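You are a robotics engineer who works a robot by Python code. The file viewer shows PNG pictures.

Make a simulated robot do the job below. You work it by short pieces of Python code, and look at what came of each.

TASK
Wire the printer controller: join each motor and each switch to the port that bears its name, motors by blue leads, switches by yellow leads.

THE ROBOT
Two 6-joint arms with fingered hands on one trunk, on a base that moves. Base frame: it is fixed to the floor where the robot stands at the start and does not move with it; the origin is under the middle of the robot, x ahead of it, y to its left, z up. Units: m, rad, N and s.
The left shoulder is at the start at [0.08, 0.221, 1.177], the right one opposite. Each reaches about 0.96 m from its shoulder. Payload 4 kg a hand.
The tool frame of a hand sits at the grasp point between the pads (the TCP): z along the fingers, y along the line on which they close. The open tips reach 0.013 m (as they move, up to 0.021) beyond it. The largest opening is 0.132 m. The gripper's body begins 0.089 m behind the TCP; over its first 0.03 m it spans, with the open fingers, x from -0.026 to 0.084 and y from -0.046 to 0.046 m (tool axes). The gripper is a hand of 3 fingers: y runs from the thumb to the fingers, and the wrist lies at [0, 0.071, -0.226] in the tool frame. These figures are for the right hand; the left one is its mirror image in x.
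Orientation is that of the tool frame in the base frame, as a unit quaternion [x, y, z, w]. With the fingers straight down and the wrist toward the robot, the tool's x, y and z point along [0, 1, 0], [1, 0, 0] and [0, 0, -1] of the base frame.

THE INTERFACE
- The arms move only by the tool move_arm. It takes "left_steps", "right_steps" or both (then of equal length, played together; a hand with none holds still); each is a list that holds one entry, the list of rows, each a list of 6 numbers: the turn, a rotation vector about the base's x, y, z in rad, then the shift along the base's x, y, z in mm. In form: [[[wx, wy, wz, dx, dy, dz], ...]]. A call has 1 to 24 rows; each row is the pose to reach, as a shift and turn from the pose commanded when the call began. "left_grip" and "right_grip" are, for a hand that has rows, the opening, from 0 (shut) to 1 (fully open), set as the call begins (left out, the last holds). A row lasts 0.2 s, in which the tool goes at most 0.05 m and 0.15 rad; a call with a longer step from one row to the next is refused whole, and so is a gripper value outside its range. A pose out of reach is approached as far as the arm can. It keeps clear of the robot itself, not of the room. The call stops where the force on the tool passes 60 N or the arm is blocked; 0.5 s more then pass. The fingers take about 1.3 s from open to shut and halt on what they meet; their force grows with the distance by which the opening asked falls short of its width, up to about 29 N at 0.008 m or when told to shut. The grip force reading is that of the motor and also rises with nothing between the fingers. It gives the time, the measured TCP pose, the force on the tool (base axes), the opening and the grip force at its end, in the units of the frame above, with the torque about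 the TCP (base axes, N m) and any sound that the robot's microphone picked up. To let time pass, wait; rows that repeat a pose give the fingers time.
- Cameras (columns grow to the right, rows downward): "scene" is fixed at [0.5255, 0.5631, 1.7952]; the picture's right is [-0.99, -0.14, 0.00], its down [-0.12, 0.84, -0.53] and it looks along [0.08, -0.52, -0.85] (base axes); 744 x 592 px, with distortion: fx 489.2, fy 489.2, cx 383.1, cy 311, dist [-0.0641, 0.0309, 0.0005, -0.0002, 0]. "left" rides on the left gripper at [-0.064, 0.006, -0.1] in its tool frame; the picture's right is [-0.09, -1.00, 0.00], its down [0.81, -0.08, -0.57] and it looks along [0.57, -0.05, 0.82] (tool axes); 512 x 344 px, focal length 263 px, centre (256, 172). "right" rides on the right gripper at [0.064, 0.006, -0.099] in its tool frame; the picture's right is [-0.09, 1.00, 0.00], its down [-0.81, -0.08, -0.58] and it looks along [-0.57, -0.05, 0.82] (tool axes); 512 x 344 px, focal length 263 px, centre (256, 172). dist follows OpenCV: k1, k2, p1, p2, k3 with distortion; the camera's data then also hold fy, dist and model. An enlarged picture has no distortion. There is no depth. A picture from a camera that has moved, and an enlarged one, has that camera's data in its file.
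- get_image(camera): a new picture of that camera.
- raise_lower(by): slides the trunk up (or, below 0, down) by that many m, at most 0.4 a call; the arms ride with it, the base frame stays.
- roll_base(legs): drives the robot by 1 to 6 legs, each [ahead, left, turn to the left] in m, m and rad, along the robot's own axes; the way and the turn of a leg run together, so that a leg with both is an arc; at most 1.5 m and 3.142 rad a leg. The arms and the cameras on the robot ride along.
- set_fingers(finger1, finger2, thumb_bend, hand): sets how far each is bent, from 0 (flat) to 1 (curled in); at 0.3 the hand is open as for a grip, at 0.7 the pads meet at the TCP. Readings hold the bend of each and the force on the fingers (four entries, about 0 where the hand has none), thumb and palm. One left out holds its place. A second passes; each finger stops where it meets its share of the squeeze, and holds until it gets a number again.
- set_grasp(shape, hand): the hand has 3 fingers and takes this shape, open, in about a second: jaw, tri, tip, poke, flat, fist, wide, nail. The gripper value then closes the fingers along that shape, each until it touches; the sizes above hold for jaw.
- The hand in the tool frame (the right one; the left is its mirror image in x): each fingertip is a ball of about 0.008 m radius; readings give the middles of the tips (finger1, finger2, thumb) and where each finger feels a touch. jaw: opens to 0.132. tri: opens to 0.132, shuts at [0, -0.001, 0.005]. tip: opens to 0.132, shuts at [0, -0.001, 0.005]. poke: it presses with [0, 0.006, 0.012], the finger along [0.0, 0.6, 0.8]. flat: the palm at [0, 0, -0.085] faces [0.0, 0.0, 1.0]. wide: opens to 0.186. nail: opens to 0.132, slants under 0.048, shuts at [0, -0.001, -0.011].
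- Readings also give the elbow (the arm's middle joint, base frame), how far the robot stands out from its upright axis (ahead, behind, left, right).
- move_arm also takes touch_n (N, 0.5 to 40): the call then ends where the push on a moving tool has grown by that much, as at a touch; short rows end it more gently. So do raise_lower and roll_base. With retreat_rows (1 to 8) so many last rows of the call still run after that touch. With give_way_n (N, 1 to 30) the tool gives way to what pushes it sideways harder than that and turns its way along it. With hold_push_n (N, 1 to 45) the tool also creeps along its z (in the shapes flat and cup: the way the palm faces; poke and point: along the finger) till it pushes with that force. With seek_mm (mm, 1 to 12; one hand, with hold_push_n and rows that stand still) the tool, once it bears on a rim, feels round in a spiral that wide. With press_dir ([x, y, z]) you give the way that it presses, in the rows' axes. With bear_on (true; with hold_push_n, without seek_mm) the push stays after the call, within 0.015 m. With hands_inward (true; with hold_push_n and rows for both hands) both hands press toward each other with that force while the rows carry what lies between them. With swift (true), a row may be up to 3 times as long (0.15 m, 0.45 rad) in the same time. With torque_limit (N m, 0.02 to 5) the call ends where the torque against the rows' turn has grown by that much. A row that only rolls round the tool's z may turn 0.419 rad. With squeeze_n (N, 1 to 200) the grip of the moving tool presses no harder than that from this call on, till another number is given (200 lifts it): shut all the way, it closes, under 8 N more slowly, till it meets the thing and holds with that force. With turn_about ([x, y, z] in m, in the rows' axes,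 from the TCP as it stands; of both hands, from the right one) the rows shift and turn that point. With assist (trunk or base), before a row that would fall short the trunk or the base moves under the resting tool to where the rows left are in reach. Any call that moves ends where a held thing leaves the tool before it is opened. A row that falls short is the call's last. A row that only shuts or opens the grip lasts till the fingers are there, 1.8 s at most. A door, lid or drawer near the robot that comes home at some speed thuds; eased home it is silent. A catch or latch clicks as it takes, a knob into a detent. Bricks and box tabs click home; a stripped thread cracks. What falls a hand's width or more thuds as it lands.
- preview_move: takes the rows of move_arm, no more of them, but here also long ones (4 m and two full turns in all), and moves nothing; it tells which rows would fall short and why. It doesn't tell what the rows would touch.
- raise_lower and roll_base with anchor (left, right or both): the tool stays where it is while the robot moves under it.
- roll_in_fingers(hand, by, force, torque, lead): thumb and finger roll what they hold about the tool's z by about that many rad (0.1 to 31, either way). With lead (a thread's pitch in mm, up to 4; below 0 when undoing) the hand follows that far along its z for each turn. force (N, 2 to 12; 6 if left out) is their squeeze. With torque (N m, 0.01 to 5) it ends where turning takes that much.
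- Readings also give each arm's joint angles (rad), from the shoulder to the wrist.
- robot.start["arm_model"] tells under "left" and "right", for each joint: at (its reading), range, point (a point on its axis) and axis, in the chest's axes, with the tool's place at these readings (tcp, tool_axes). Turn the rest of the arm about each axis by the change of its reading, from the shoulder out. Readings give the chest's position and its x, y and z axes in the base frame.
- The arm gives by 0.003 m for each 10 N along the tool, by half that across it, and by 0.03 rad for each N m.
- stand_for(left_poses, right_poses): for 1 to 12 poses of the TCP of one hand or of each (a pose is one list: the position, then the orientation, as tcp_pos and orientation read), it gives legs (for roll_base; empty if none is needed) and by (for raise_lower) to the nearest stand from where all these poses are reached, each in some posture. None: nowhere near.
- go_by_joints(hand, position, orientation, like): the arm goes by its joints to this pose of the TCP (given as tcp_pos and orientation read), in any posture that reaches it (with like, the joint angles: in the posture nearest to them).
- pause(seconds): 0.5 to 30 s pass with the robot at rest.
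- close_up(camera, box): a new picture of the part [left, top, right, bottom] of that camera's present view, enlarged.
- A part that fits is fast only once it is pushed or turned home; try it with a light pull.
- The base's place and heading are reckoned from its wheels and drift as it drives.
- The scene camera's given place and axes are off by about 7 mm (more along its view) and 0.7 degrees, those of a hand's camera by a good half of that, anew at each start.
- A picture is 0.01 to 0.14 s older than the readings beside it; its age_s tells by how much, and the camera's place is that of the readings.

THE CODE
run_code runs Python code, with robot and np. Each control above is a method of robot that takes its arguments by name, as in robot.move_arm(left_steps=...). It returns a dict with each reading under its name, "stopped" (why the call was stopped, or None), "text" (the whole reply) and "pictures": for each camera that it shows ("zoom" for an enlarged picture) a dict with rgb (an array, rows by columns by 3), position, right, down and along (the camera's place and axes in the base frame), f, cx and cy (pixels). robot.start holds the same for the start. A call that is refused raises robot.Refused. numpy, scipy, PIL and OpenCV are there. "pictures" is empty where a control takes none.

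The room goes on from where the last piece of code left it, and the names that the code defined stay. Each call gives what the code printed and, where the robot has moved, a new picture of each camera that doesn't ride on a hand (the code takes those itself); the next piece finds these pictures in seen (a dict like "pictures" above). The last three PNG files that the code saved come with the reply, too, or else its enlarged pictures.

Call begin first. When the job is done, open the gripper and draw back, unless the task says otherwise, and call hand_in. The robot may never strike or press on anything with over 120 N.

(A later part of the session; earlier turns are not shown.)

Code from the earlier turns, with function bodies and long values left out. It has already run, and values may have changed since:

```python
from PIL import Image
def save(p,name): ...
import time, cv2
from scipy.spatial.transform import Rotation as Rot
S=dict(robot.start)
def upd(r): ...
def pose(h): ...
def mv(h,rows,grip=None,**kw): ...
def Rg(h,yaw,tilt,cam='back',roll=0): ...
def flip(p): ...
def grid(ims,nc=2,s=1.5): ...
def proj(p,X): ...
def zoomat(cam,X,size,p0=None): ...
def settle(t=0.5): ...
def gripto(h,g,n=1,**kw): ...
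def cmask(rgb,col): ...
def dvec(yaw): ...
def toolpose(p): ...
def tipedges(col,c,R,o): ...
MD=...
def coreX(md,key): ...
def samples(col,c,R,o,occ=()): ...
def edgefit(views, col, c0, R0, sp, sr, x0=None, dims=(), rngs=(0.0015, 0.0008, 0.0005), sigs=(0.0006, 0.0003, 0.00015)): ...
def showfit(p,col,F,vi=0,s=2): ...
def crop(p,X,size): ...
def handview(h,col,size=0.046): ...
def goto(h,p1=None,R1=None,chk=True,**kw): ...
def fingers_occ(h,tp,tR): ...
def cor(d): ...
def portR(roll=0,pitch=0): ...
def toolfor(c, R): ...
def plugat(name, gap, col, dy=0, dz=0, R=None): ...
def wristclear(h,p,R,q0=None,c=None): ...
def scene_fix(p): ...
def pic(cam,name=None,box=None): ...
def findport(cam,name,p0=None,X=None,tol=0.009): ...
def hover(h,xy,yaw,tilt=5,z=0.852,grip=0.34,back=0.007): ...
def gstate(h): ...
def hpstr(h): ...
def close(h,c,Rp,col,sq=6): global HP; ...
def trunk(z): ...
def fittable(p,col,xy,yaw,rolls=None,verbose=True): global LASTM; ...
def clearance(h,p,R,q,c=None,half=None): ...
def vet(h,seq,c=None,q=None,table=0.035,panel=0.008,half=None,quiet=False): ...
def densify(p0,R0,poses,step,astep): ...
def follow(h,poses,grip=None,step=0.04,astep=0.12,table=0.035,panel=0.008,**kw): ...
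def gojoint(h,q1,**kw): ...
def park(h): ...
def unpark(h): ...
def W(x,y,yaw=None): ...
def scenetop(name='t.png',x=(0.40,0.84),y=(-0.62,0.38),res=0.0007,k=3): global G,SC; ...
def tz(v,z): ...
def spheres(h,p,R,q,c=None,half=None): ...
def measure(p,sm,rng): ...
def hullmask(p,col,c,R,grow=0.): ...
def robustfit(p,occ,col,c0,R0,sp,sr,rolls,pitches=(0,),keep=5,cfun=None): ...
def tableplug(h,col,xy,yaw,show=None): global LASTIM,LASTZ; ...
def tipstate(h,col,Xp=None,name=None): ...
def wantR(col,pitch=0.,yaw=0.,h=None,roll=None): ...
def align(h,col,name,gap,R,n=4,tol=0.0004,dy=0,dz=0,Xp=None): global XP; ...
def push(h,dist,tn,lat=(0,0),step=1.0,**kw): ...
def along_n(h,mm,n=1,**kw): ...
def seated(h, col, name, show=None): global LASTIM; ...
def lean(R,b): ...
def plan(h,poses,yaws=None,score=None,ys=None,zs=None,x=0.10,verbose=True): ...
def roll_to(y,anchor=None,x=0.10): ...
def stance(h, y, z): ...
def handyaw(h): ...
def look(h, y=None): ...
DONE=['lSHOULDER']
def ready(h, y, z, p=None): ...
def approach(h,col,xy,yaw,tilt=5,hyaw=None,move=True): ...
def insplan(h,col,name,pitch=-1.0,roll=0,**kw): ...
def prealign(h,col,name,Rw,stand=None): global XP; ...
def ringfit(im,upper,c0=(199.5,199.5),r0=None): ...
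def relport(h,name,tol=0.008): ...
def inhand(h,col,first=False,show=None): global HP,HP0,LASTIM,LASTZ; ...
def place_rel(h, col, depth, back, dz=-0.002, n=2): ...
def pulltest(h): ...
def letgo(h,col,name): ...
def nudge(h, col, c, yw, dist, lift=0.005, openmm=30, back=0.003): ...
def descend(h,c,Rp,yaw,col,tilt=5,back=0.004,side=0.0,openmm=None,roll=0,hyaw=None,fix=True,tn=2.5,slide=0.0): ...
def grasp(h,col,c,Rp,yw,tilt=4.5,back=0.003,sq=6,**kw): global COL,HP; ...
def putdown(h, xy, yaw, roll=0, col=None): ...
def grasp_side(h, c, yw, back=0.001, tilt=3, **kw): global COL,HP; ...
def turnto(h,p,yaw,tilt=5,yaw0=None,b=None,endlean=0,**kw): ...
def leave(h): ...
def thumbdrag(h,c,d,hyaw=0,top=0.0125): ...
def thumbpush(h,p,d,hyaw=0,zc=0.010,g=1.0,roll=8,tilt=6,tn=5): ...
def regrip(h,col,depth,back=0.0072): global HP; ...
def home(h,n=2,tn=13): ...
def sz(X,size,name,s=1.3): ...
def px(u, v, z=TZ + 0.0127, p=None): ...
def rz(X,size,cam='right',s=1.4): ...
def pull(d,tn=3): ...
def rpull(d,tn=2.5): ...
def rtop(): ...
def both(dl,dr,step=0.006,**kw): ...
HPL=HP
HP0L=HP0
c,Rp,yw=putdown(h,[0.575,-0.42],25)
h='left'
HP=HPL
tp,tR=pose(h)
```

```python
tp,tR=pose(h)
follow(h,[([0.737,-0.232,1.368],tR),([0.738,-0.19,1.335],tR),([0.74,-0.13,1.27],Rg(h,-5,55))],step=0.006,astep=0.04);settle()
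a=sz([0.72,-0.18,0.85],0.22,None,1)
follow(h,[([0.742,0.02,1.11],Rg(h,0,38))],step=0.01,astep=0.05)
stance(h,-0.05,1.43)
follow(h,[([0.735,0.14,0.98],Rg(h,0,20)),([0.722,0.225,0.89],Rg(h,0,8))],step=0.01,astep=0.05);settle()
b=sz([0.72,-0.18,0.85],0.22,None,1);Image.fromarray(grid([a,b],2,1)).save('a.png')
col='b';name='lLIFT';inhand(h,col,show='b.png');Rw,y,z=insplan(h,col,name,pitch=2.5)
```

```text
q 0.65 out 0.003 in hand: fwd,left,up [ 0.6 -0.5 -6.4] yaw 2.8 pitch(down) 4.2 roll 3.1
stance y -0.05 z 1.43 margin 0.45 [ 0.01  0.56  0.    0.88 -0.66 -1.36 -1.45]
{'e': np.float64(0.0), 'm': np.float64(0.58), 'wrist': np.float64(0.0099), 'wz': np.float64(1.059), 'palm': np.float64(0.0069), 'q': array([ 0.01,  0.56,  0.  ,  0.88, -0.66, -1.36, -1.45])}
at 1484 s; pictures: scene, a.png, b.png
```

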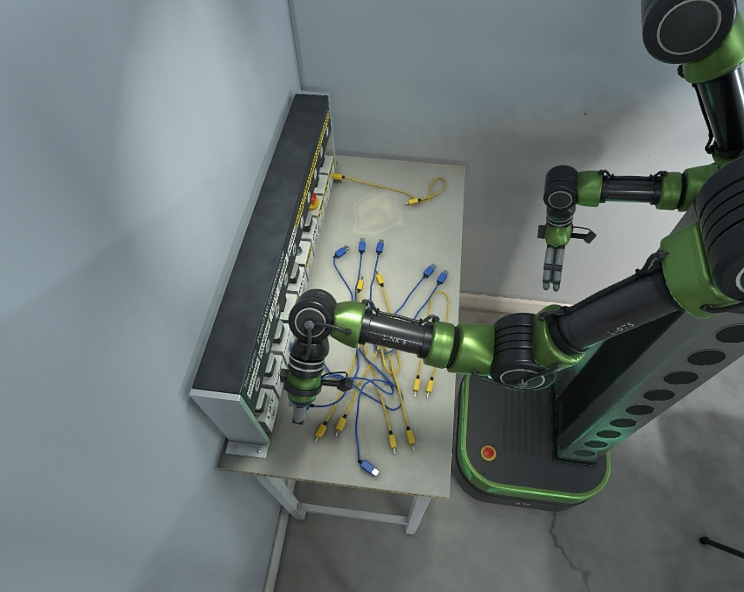

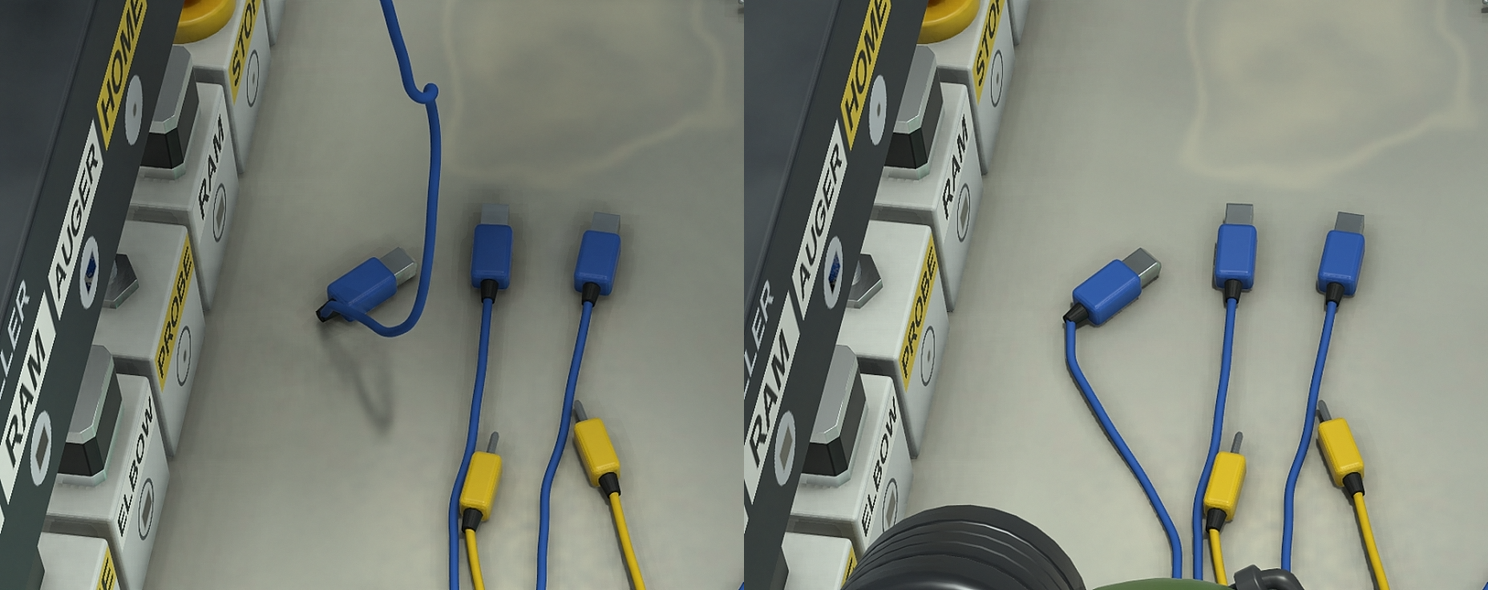

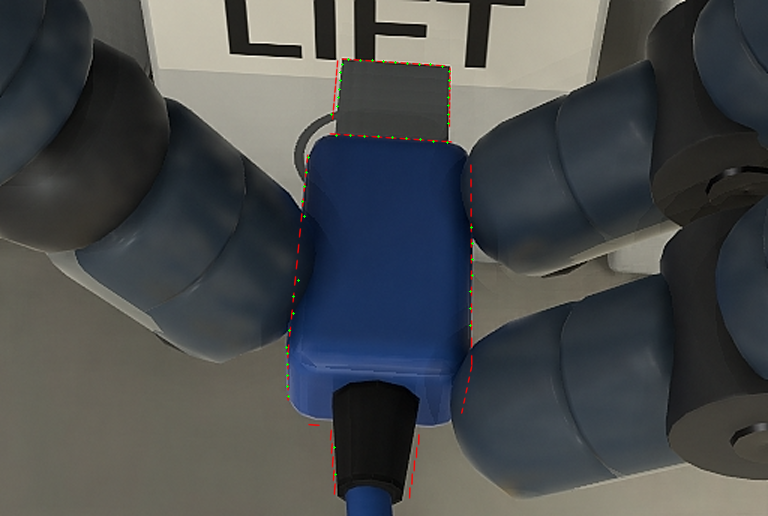

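```python
def zsock(h,s=1.0):
    return cv2.resize(flip(zoomat(h,XP-portR()[:,0]*0.014,0.07))['rgb'],None,fx=s,fy=s)
def start_in(h,col,e):
    r,e=push(h,20,4,lat=-e[1:]*700)
    if e[0]<0.0012 and not r['stopped']: r,e=push(h,6,4)
    if e[0]>0.0015:
        gripto(h,0.0,squeeze_n=10)
        r,e=push(h,9,8,step=.6)
    return e
e,Rw=prealign(h,col,name,Rw)
a=zsock(h,1.4)
if np.abs(e[1:]).max()<0.001: e=start_in(h,col,e)
Image.fromarray(grid([a,zsock(h,1.4)],2,1)).save('a.png')
```

```text
loc 1 ports; d [-0.0007  0.001   0.0002 -0.     -0.     -0.      0.    ] med res mm 0.0
q 0.61 out 0.016 in hand: fwd,left,up [ 0.3 -0.5 -6.5] yaw 2.7 pitch(down) 3.5 roll 3.5
q 0.69 out 0.021 in hand: fwd,left,up [ 0.7 -0.5 -6.6] yaw 2.5 pitch(down) 3.2 roll 2.4
  seen [-0.4  1.7  1. ] tip rel [-15.3  -1.2   0.3] ypr [-0.1 -3.1 -1. ]
  seen [-0.5  1.9  1.2] tip rel [-11.8  -0.3   0.1] ypr [-0.1 -2.4 -0.1]
q 0.71 out 0.029 in hand: fwd,left,up [ 0.9 -0.5 -6.8] yaw 2.5 pitch(down) 3.4 roll 2.4
  seen [-0.5  1.9  1.2] tip rel [-11.6  -0.2  -0.2] ypr [-0.1 -2.2 -0.1]
push stop [] tip [ 3.8 -0.4 -1.1] F [-1.27, -0.06, 0.15] ff [2.6, 2.9, 0.0, 0.0, 5.4, 0.0] w 0.0147 touch [[-0.0095, 0.0085, 0.0052], [0.0119, 0.0078, 0.0038], [0.0004, -0.0082, 0.0036]]
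push stop [] tip [ 7.3 -2.2 -0.3] F [-4.07, 0.64, 2.75] ff [6.0, 4.0, 0.1, 0.1, 10.8, 0.0] w 0.0143 touch [[-0.0104, 0.0093, 0.0048], [0.0103, 0.0079, 0.0044], [-0.0002, -0.0093, 0.0045]]
at 1498 s; pictures: scene, a.png
```

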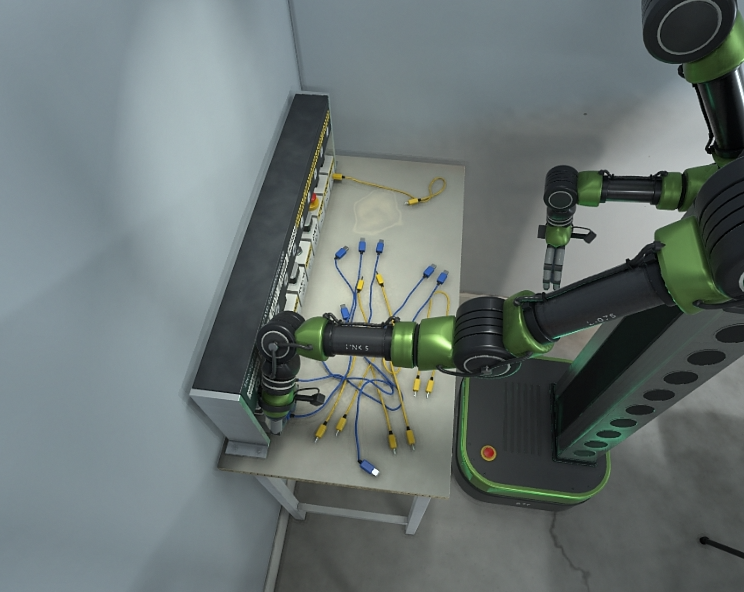

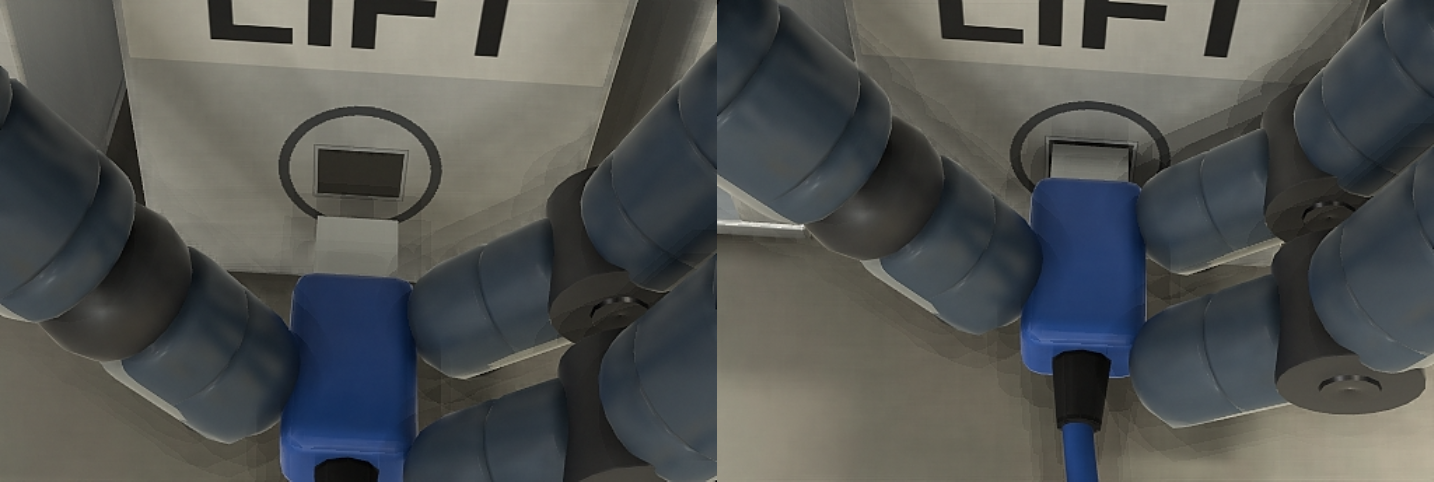

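```python
def depth_seen(h,col,d0=0.005):
    # fit the plug that sits in the socket XP: only its depth and tilt are free
    p0=pic(h);tp,tR=toolpose(p0);occ=fingers_occ(h,tp,tR);R0=portR();ro=Rot.from_matrix(R0.T@tR@HP[1]).as_euler('ZYX')[2] if col=='y' else 0
    R=R0@Rot.from_euler('x',ro).as_matrix();zz=flip(zoomat(h,XP-R0[:,0]*0.018,0.055,p0));m=cmask(zz['rgb'],col)>0;best=None
    for d in np.arange(-0.002,0.0141,0.0005):
        c=XP+R0[:,0]*(d-MD[col]['t']);uv=proj(zz,np.array([c+R@[MD[col]['L']/2-.001+dx,dy,MD[col]['H']/2-.0003] for dx in(-.002,-.001,.002,.003) for dy in(-.003,0,.003)]))
        v=m[np.clip(uv[:,1].astype(int),0,343),np.clip(uv[:,0].astype(int),0,511)];s=v[:6].sum()-v[6:].sum()
        if best is None or s>best[0]:best=(s,[d])
        elif s==best[0]:best[1].append(d)
    return best[0],float(np.mean(best[1]))
print(depth_seen(h,col))
mv(h,[[0,0,0,-0.5,1.2,0.8]]);settle()
r,e=push(h,6,7,step=.5);print(depth_seen(h,col));Image.fromarray(zsock(h,1.4)).save('a.png')
```

```text
(np.int64(6), 0.006)
push stop [] tip [ 8.2  0.5 -1.2] F [-3.42, -0.74, 3.04] ff [5.9, 4.9, 0.0, 0.1, 10.2, 0.1] w 0.0143 touch [[-0.0099, 0.0089, 0.0049], [0.0111, 0.0087, 0.0052], [0.0004, -0.0079, 0.0045]]
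(np.int64(6), 0.005750000000000001)
at 1503 s; pictures: scene, a.png
```

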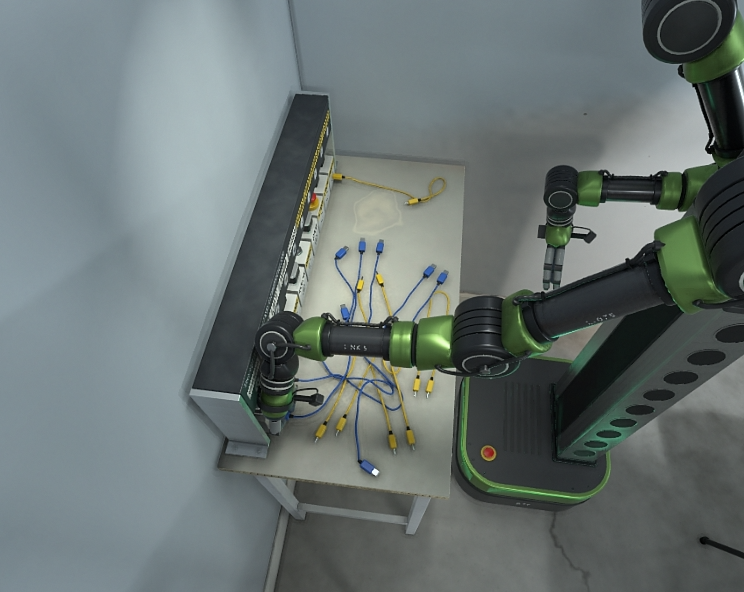

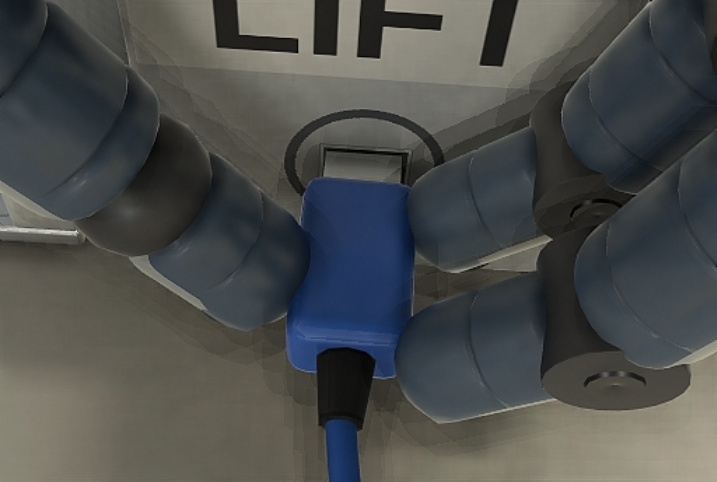

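```python
def finish(h,col,name,depth=None):
    global HP
    along_n(h,-0.8);gripto(h,(21 if col=='b' else 17)/132);settle()
    s,d=depth_seen(h,col);print('depth after opening',s,d);a=zsock(h,1.4)
    off=place_rel(h,col,depth or d,0.0072)
    gripto(h,0.0,squeeze_n=10);gripto(h,0.0,squeeze_n=16);settle();HP=(off,HP[1]);gstate(h)
    ok=home(h);b=zsock(h,1.4);Image.fromarray(grid([a,b],2,1)).save('a.png');print('snap',ok,depth_seen(h,col))
    if ok and pulltest(h): letgo(h,col,name);return True
    return False
print(finish(h,col,name),DONE)
```

```text
depth after opening 6 0.005750000000000001
t 1510.1 w 0.0129 ff [6.1, 6.7, 0.1, 0.0, 13.9, 0.1] tips [[-0.0126, 0.0093, 0.0054], [0.0123, 0.0139, 0.0053], [-0.0001, -0.0145, 0.0033]] touch [[-0.0113, 0.0027, 0.005], [0.011, 0.0079, 0.0038], [0.0006, -0.0095, 0.0042]]
push stop [] tip [ 7.5  0.4 -0.8] F [-5.05, 0.82, 0.44] ff [6.5, 7.1, 0.1, 0.1, 14.6, 0.0] w 0.0125 touch [[-0.0112, 0.0037, 0.0043], [0.0118, 0.0083, 0.0039], [0.0001, -0.0091, 0.0025]]
push full [] tip [10.3 -0.4 -1.7] F [-11.07, 0.4, 0.76] ff [6.7, 7.4, 0.1, 0.0, 14.8, 0.0] w 0.0125 touch [[-0.0114, 0.0032, 0.0045], [0.0098, 0.008, 0.0037], [0.0001, -0.009, 0.0034]]
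snap False (np.int64(6), 0.01025)
False ['lSHOULDER', 'lEMPTY', 'lAUGER']
at 1519 s; pictures: scene, a.png
```

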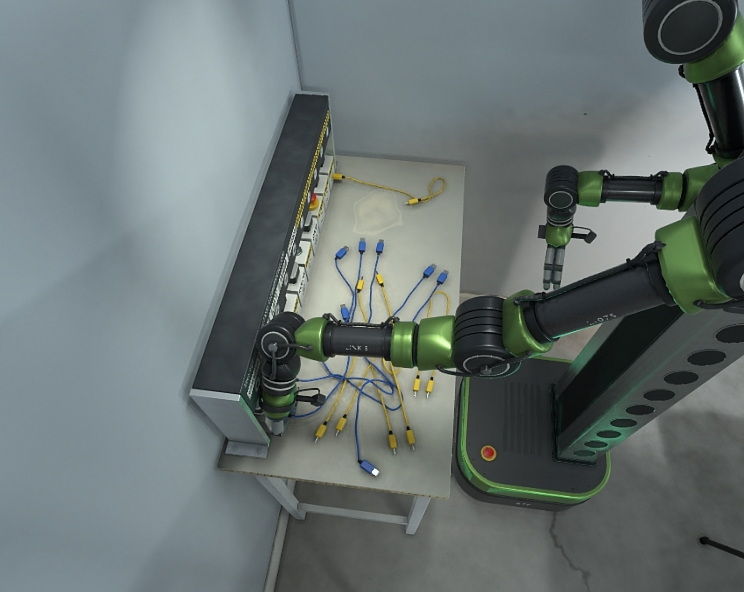

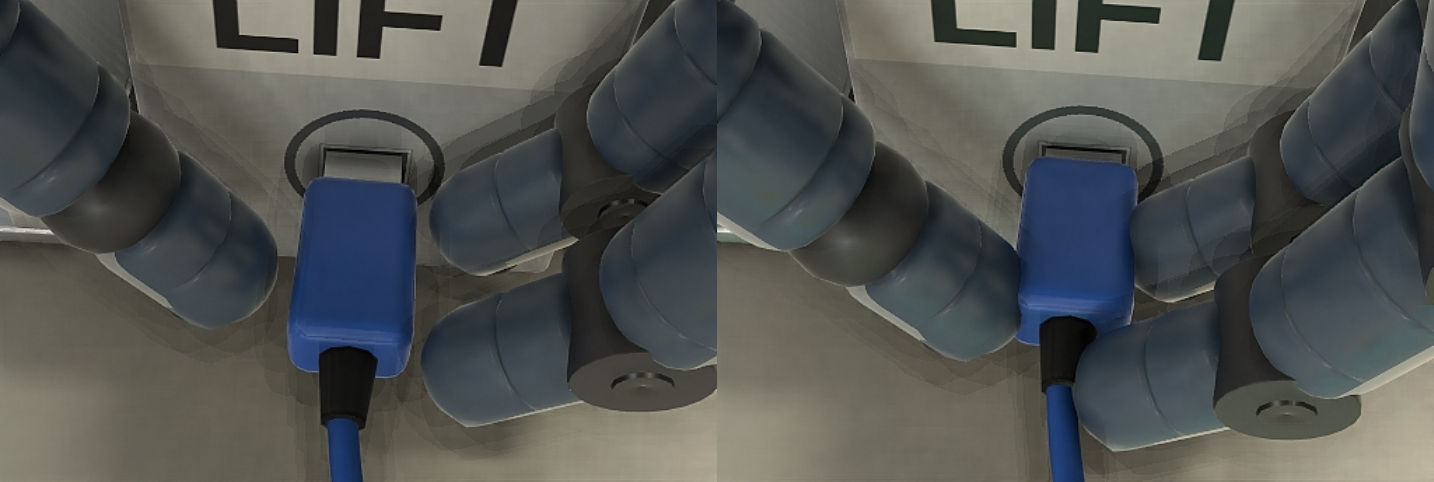

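```python
def home(h,n=4,tn=13):
    for i in range(n):
        f=-np.array(S[h+'_mean force'])@portR()[:,0]
        if f>19: break
        r,e=push(h,12 if f<3 else 6,float(np.clip(17-f,6,13)),step=.5)
        if 'snap' in r['text']: return True
        if e[0]>0.0165: break
    return False
ok=home(h);Image.fromarray(zsock(h,1.4)).save('a.png');print(ok,depth_seen(h,col))
if ok and pulltest(h): letgo(h,col,name)
print(DONE);scenetop('t.png')
```

```text
push stop ['heard: snap'] tip [12.3  0.2 -1.8] F [-4.05, -0.15, 1.44] ff [7.5, 7.3, 0.0, 0.0, 14.6, 0.0] w 0.0126 touch [[-0.0109, 0.0033, 0.0049], [0.0106, 0.0076, 0.0037], [0.0001, -0.0076, 0.0024]]
True (np.int64(6), 0.012)
pull [-1.4, -0.5, 2.2]
['lSHOULDER', 'lEMPTY', 'lAUGER', 'lLIFT']
at 1534 s; pictures: scene, a.png, t.png
```

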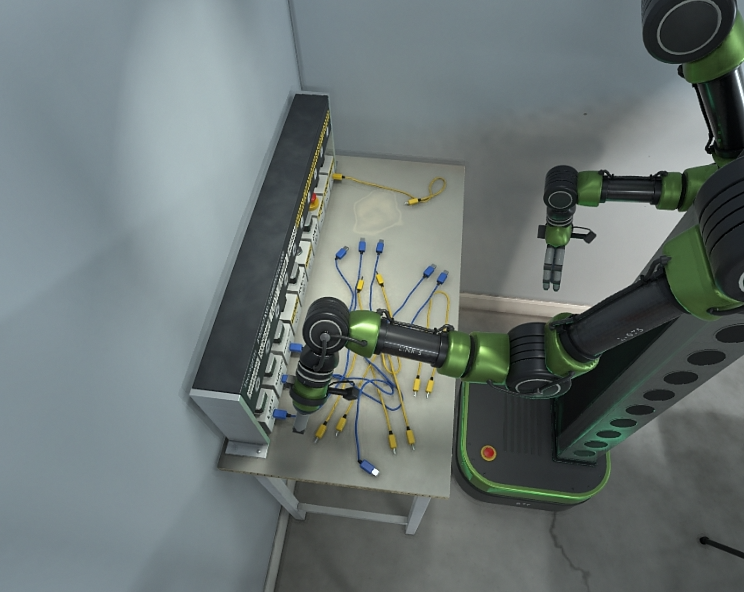

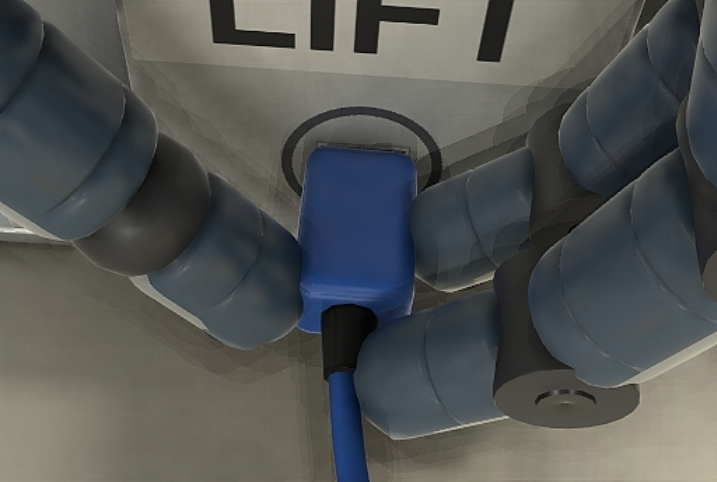

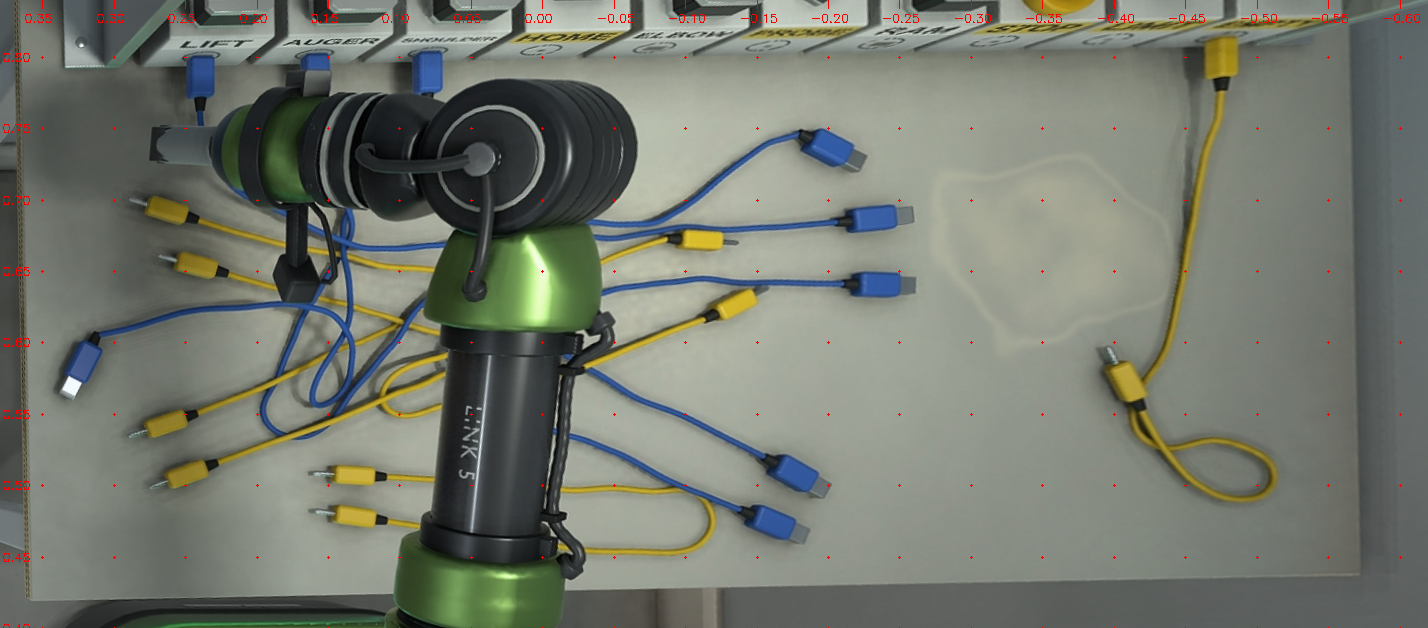

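```python
tp,tR=pose(h);follow(h,[([0.71,0.22,0.92],Rg(h,0,14))],table=0.02,panel=0.003)
xy,yy=W(0.736,-0.20,-119)
y,z=plan(h,[(np.r_[xy,zz],Rg(h,yy,5)) for zz in(0.815,0.86,0.9)],yy)
turnto(h,[0.68,-0.05,0.93],-60,8);stance(h,y,z);look(h)
xy,yy=W(0.736,-0.20,-119)
turnto(h,np.r_[xy+[-0.01,0],0.90],yy,5,panel=0.003)
follow(h,[(np.r_[xy+[-0.006,0],0.855]-0.003*dvec(yy),Rg(h,yy,5))],table=0.02,panel=0.003);settle()
c,Rp,yw=tableplug(h,'b',xy,yy,show='a.png');save(flip(pic(h)),'b.png')
```

```text
stance y 0.04 z 1.30 margin 0.09 [-0.69  0.88  0.    0.89 -0.06 -1.08 -2.91]
loc 3 ports; d [-0.0003  0.0011  0.0012  0.0005 -0.0001 -0.0001 -0.0001] med res mm 0.005
table fit q 0.77 out 0.007 [ 0.7343 -0.2111  0.8088] yaw,pitch(down),roll [-118.     2.3   -0.2]
at 1550 s; pictures: scene, a.png, b.png
```

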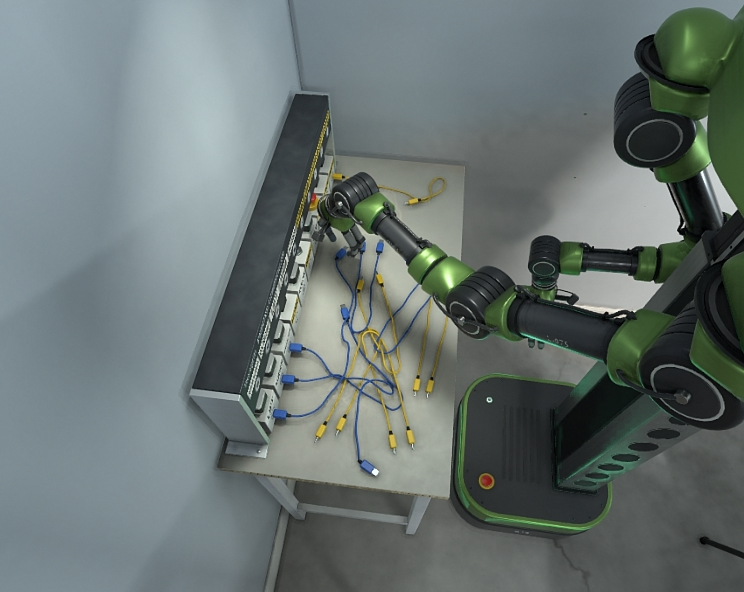

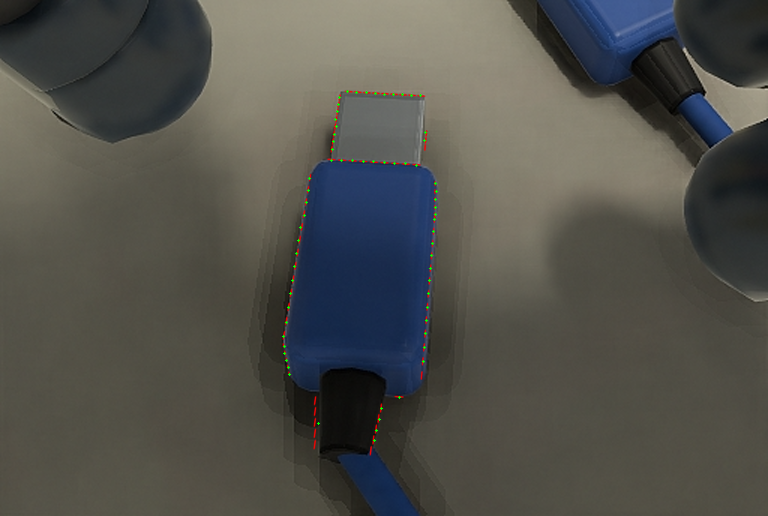

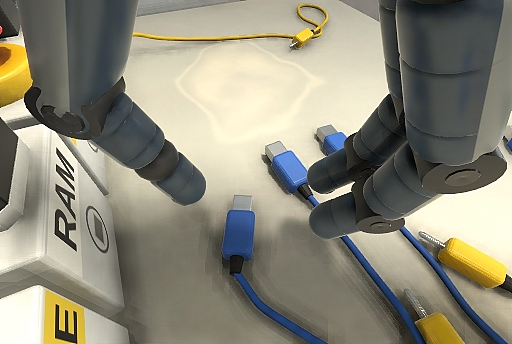

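```python
grasp(h,'b',c,Rp,yw,openmm=23)
scenetop('t.png')
```

```text
down: err [-0.8  0.8] z-TZ 12.6 F [0.26, 0.07, 1.59] [1.7, 0.0, 0.0, 0.0, 0.0, 0.0] touched
t 1563.9 w 0.0133 ff [3.5, 3.1, 0.0, 0.0, 6.6, 0.0] tips [[-0.0118, 0.0146, 0.0046], [0.0123, 0.015, 0.0055], [-0.0001, -0.0147, 0.0033]] touch [[-0.0108, 0.0086, 0.0043], [0.0123, 0.0085, 0.005], [-0.0006, -0.0079, 0.0032]]
q 0.68 out 0.000 in hand: fwd,left,up [-0.9 -1.2 -6.5] yaw -0.7 pitch(down) 5.0 roll 2.4
at 1564 s; pictures: scene, a.png, t.png
```

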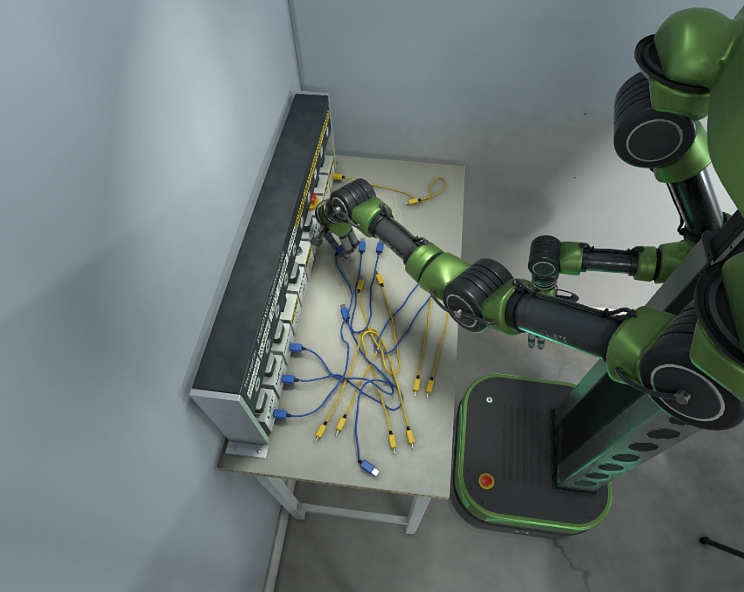

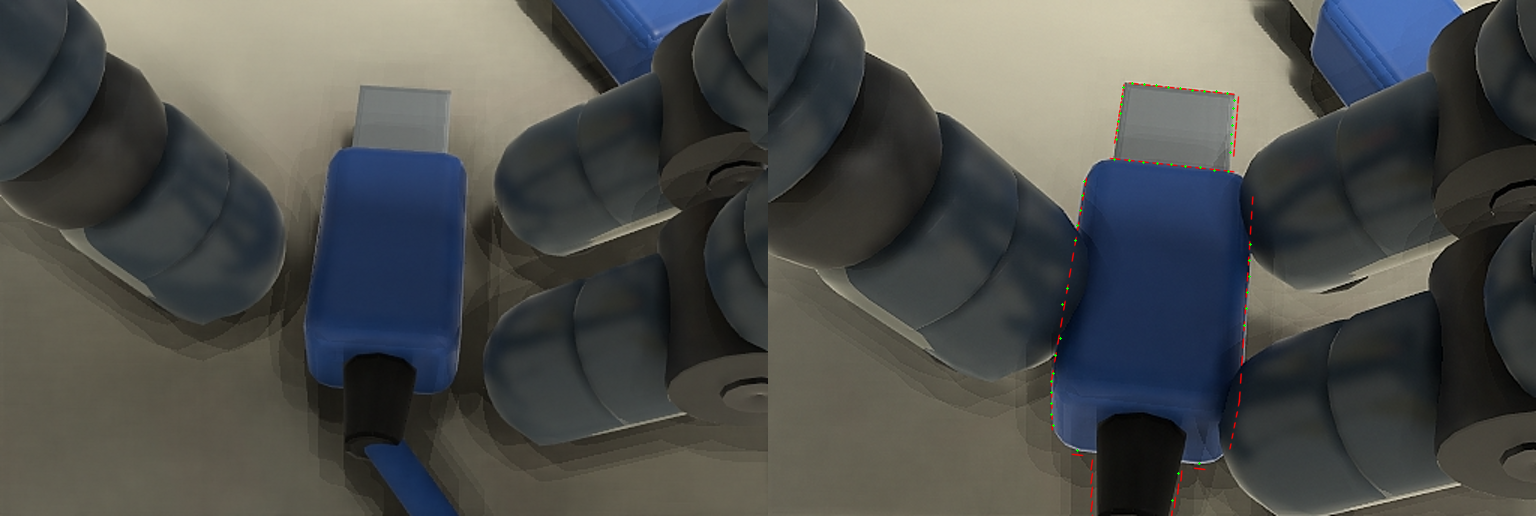

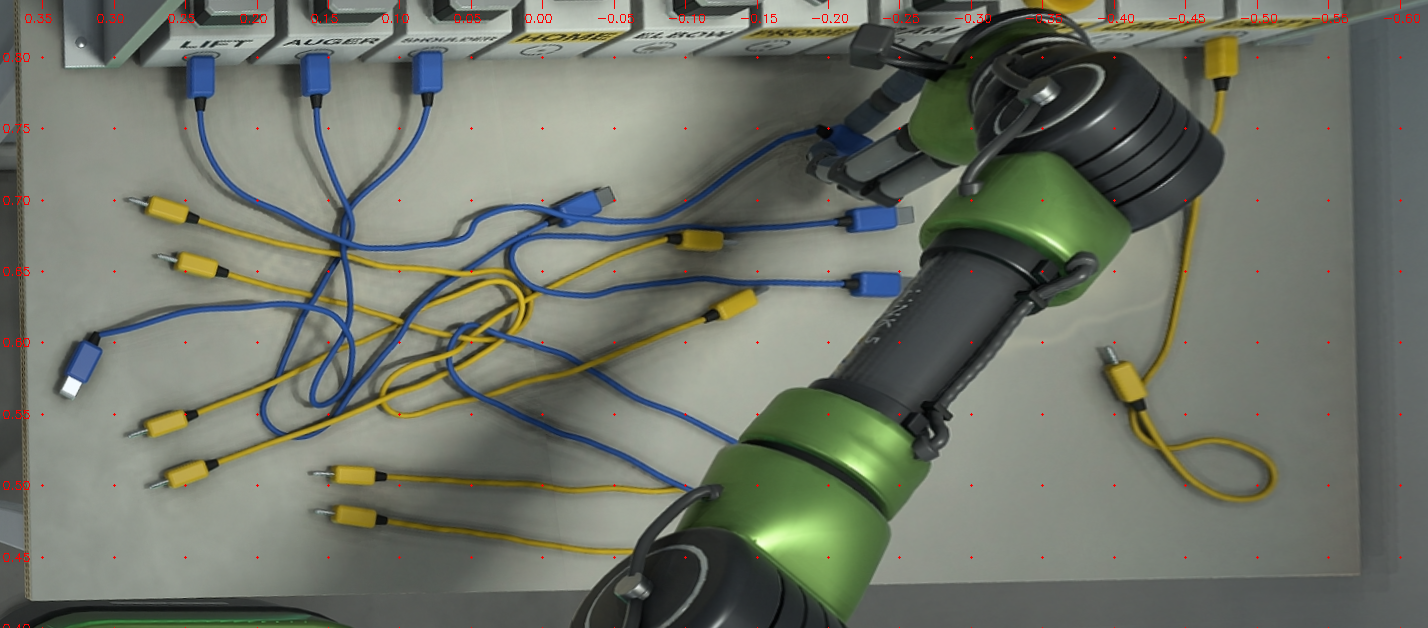

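```python
name='uLIFT';col='b'
Rw,y,z=insplan(h,col,name,pitch=1.5)
tp,tR=pose(h)
follow(h,[(tp+[-0.015,0,0.04],tR)],table=0.015,panel=0.001,step=0.01)
turnto(h,[0.725,-0.19,0.93],-50,12,step=0.015,astep=0.08,panel=0.003)
stance(h,-0.05,1.42)
turnto(h,[0.755,-0.17,0.99],-15,22,step=0.015,astep=0.08,panel=0.003)
stance(h,y,z)
turnto(h,[0.752,0.06,1.0],0,12,step=0.015,astep=0.08,panel=0.003);settle()
scenetop('t.png');save(flip(pic(h)),'b.png')
```

```text
stance y -0.16 z 1.58 margin 0.35 [-0.07  0.6   0.    0.83 -0.67 -1.44 -1.34]
{'e': np.float64(0.0), 'm': np.float64(0.53), 'wrist': np.float64(0.0008), 'wz': np.float64(1.211), 'palm': np.float64(0.0051), 'q': array([-0.07,  0.6 ,  0.  ,  0.83, -0.67, -1.44, -1.34])}
at 1591 s; pictures: scene, t.png, b.png
```

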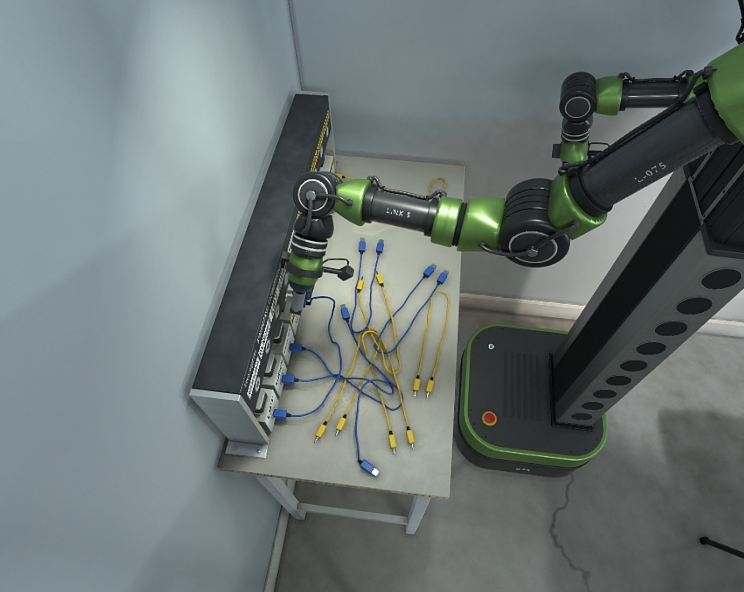

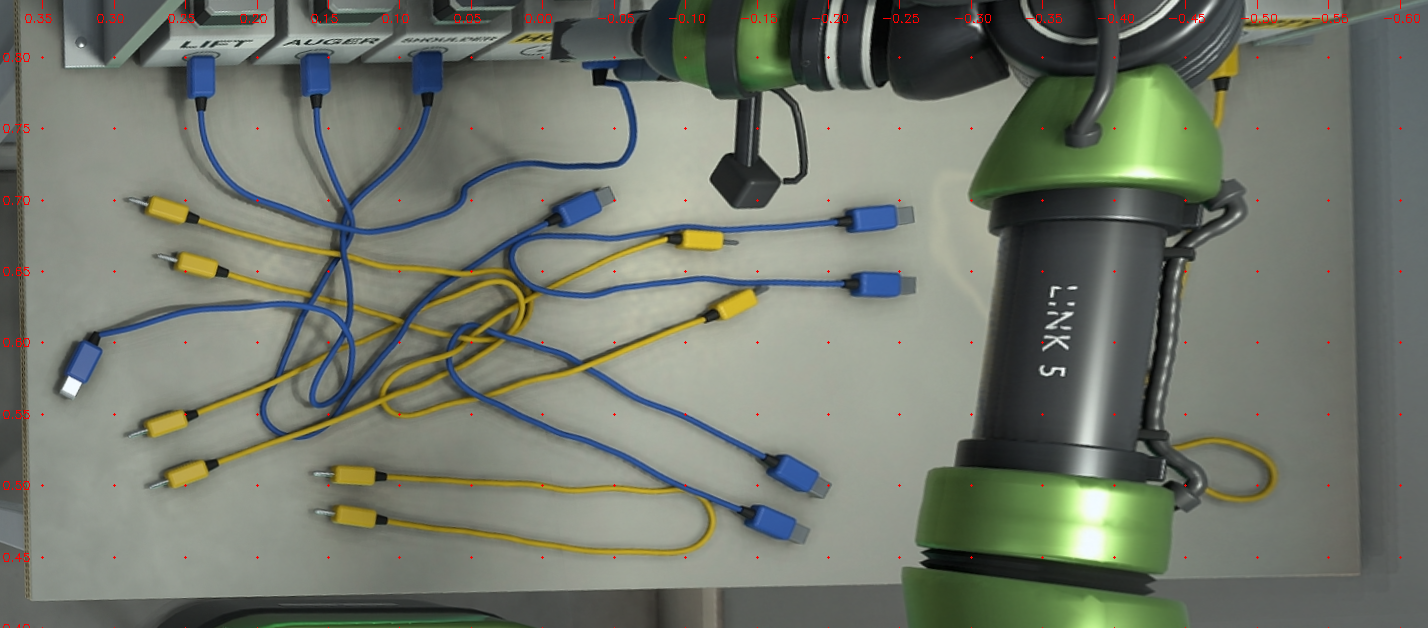

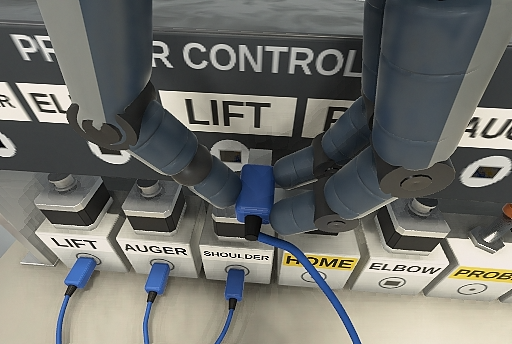

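```python
e,Rw=prealign(h,col,name,Rw)
Image.fromarray(grid([zsock(h,1.5),LASTIM],2,1)).save('a.png');save(flip(pic(h)),'b.png')
```

```text
loc 5 ports; d [ 0.0003 -0.0002 -0.0001 -0.0002 -0.0003 -0.0024 -0.0016] med res mm 0.025
q 0.69 out 0.026 in hand: fwd,left,up [-1.  -1.1 -6.6] yaw 0.0 pitch(down) 4.9 roll 1.4
q 0.67 out 0.014 in hand: fwd,left,up [-1.2 -1.1 -6.3] yaw -1.3 pitch(down) 5.0 roll -1.0
  seen [-0.5  1.  -0.8] tip rel [-17.8  -2.1   0.8] ypr [-1.4 -1.7 -2.2]
  seen [0.9 0.9 0.2] tip rel [-10.8   0.3  -0.3] ypr [ 0.  -1.4 -0.2]
q 0.70 out 0.014 in hand: fwd,left,up [-1.2 -1.1 -6.3] yaw -1.2 pitch(down) 5.1 roll -0.6
  seen [0.9 0.9 0.2] tip rel [-10.7   0.3  -0.3] ypr [ 0.1 -1.3  0.1]
at 1596 s; pictures: scene, a.png, b.png
```

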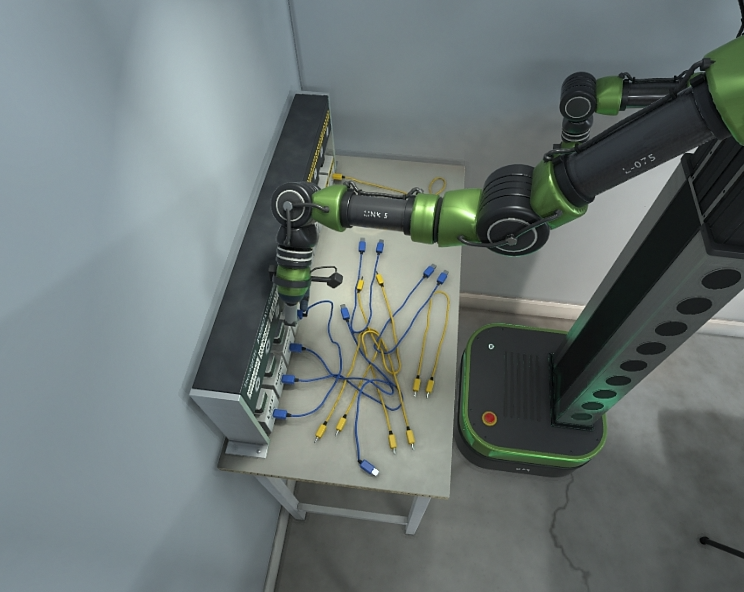

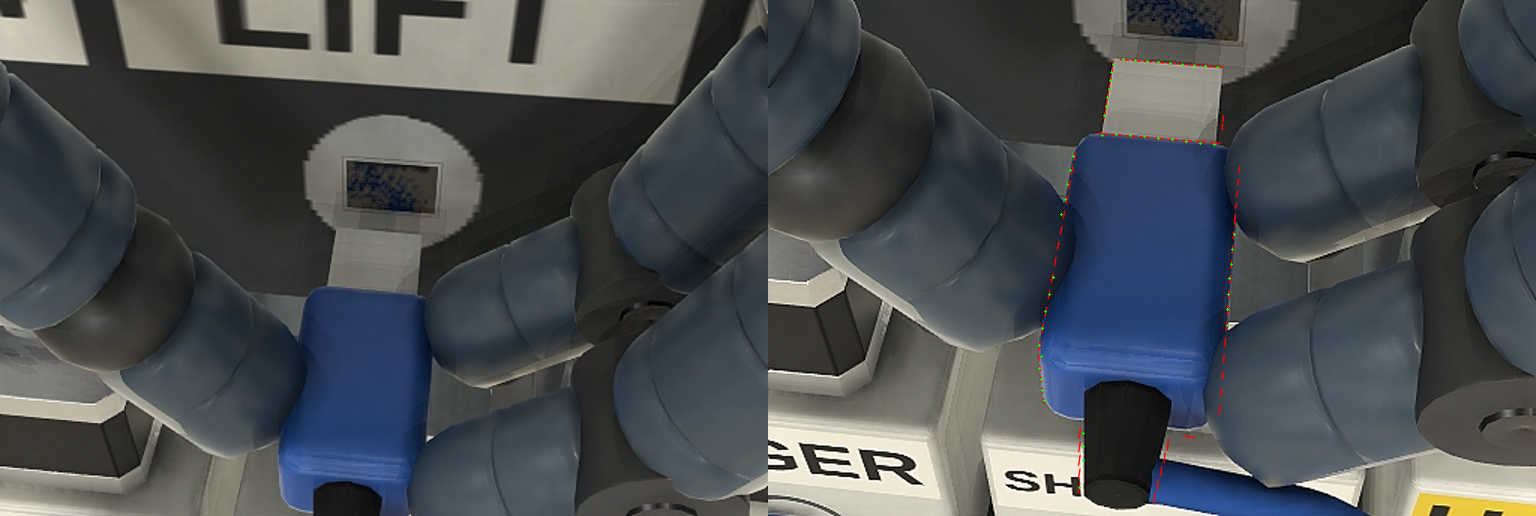

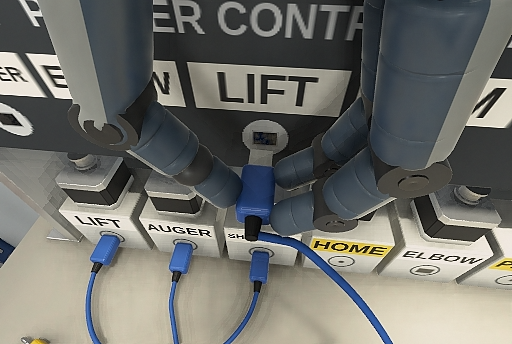

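```python
e=start_in(h,col,e);print(depth_seen(h,col));Image.fromarray(zsock(h,1.5)).save('a.png')
```

```text
push stop [] tip [ 1.5 -1.2  0.7] F [-1.42, 0.08, 0.48] ff [3.6, 3.0, 0.0, 0.1, 6.8, 0.0] w 0.0124 touch [[-0.0107, 0.0082, 0.0051], [0.0117, 0.0096, 0.0052], [-0.0001, -0.0081, 0.0042]]
push stop [] tip [ 4.7 -0.5 -1. ] F [-3.87, 0.38, 2.53] ff [5.7, 4.9, 0.0, 0.0, 10.6, 0.1] w 0.0132 touch [[-0.0107, 0.0076, 0.0053], [0.0118, 0.0092, 0.0049], [-0.0006, -0.0083, 0.0036]]
(np.int64(6), 0.00325)
at 1605 s; pictures: scene, a.png
```

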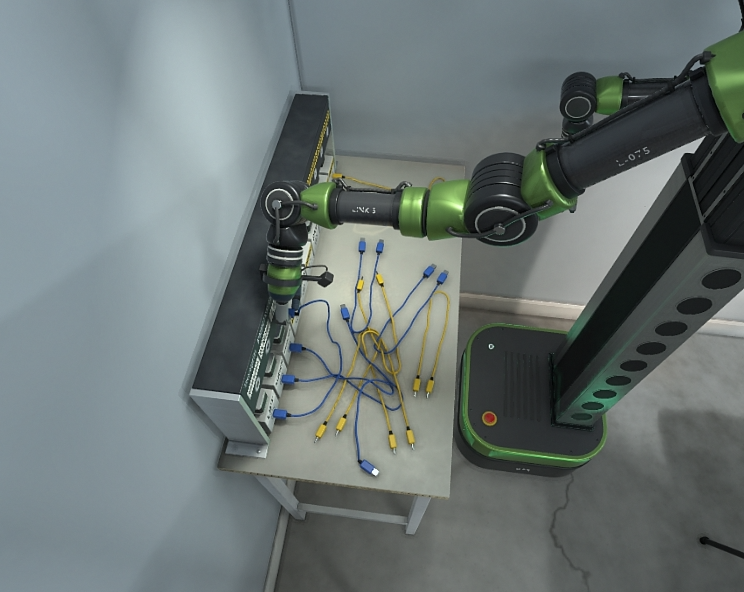

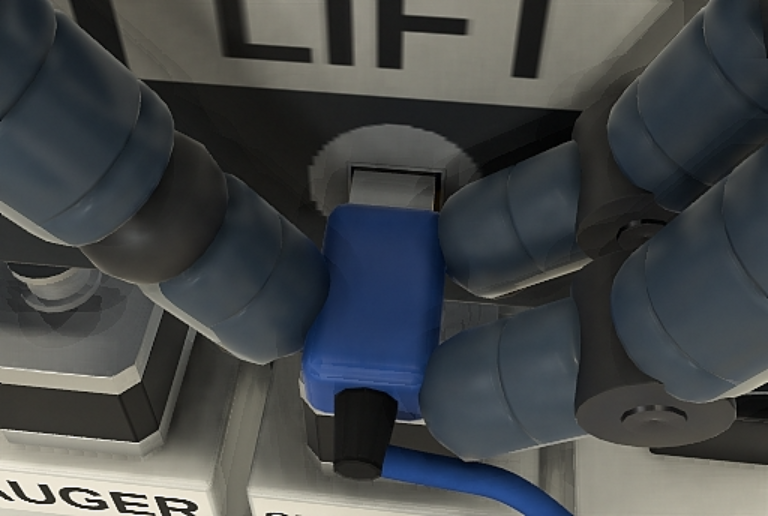

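```python
gripto(h,0.0,squeeze_n=1.5);settle();gstate(h);print(S[h+'_mean force'],depth_seen(h,col))
along_n(h,-3.5,n=5);settle();gstate(h);print(S[h+'_mean force'],depth_seen(h,col),tipstate(h,col,XP)[0]*1000)
Image.fromarray(zsock(h,1.5)).save('a.png')
```

```text
t 1606.5 w 0.0139 ff [1.3, 1.4, 0.0, 0.0, 3.2, 0.0] tips [[-0.0124, 0.015, 0.0051], [0.0117, 0.0158, 0.0049], [0.0004, -0.016, 0.0039]] touch [[-0.0114, 0.0078, 0.005], [0.011, 0.0094, 0.0052], [-0.0002, -0.0077, 0.004]]
[-2.61, -0.02, 1.18] (np.int64(6), 0.00325)
t 1608.3 w 0.0132 ff [1.6, 0.8, 0.0, 0.0, 3.5, 0.0] tips [[-0.0126, 0.015, 0.0063], [0.0119, 0.0149, 0.0056], [0.0004, -0.016, 0.0039]] touch [[-0.0119, 0.0089, 0.0059], [0.0109, 0.0083, 0.0056], [-0.0004, -0.0093, 0.0036]]
[2.46, 1.63, 0.63] (np.int64(6), 0.005) [ 4.0243 -1.6391  1.1574]
at 1608 s; pictures: scene, a.png
```

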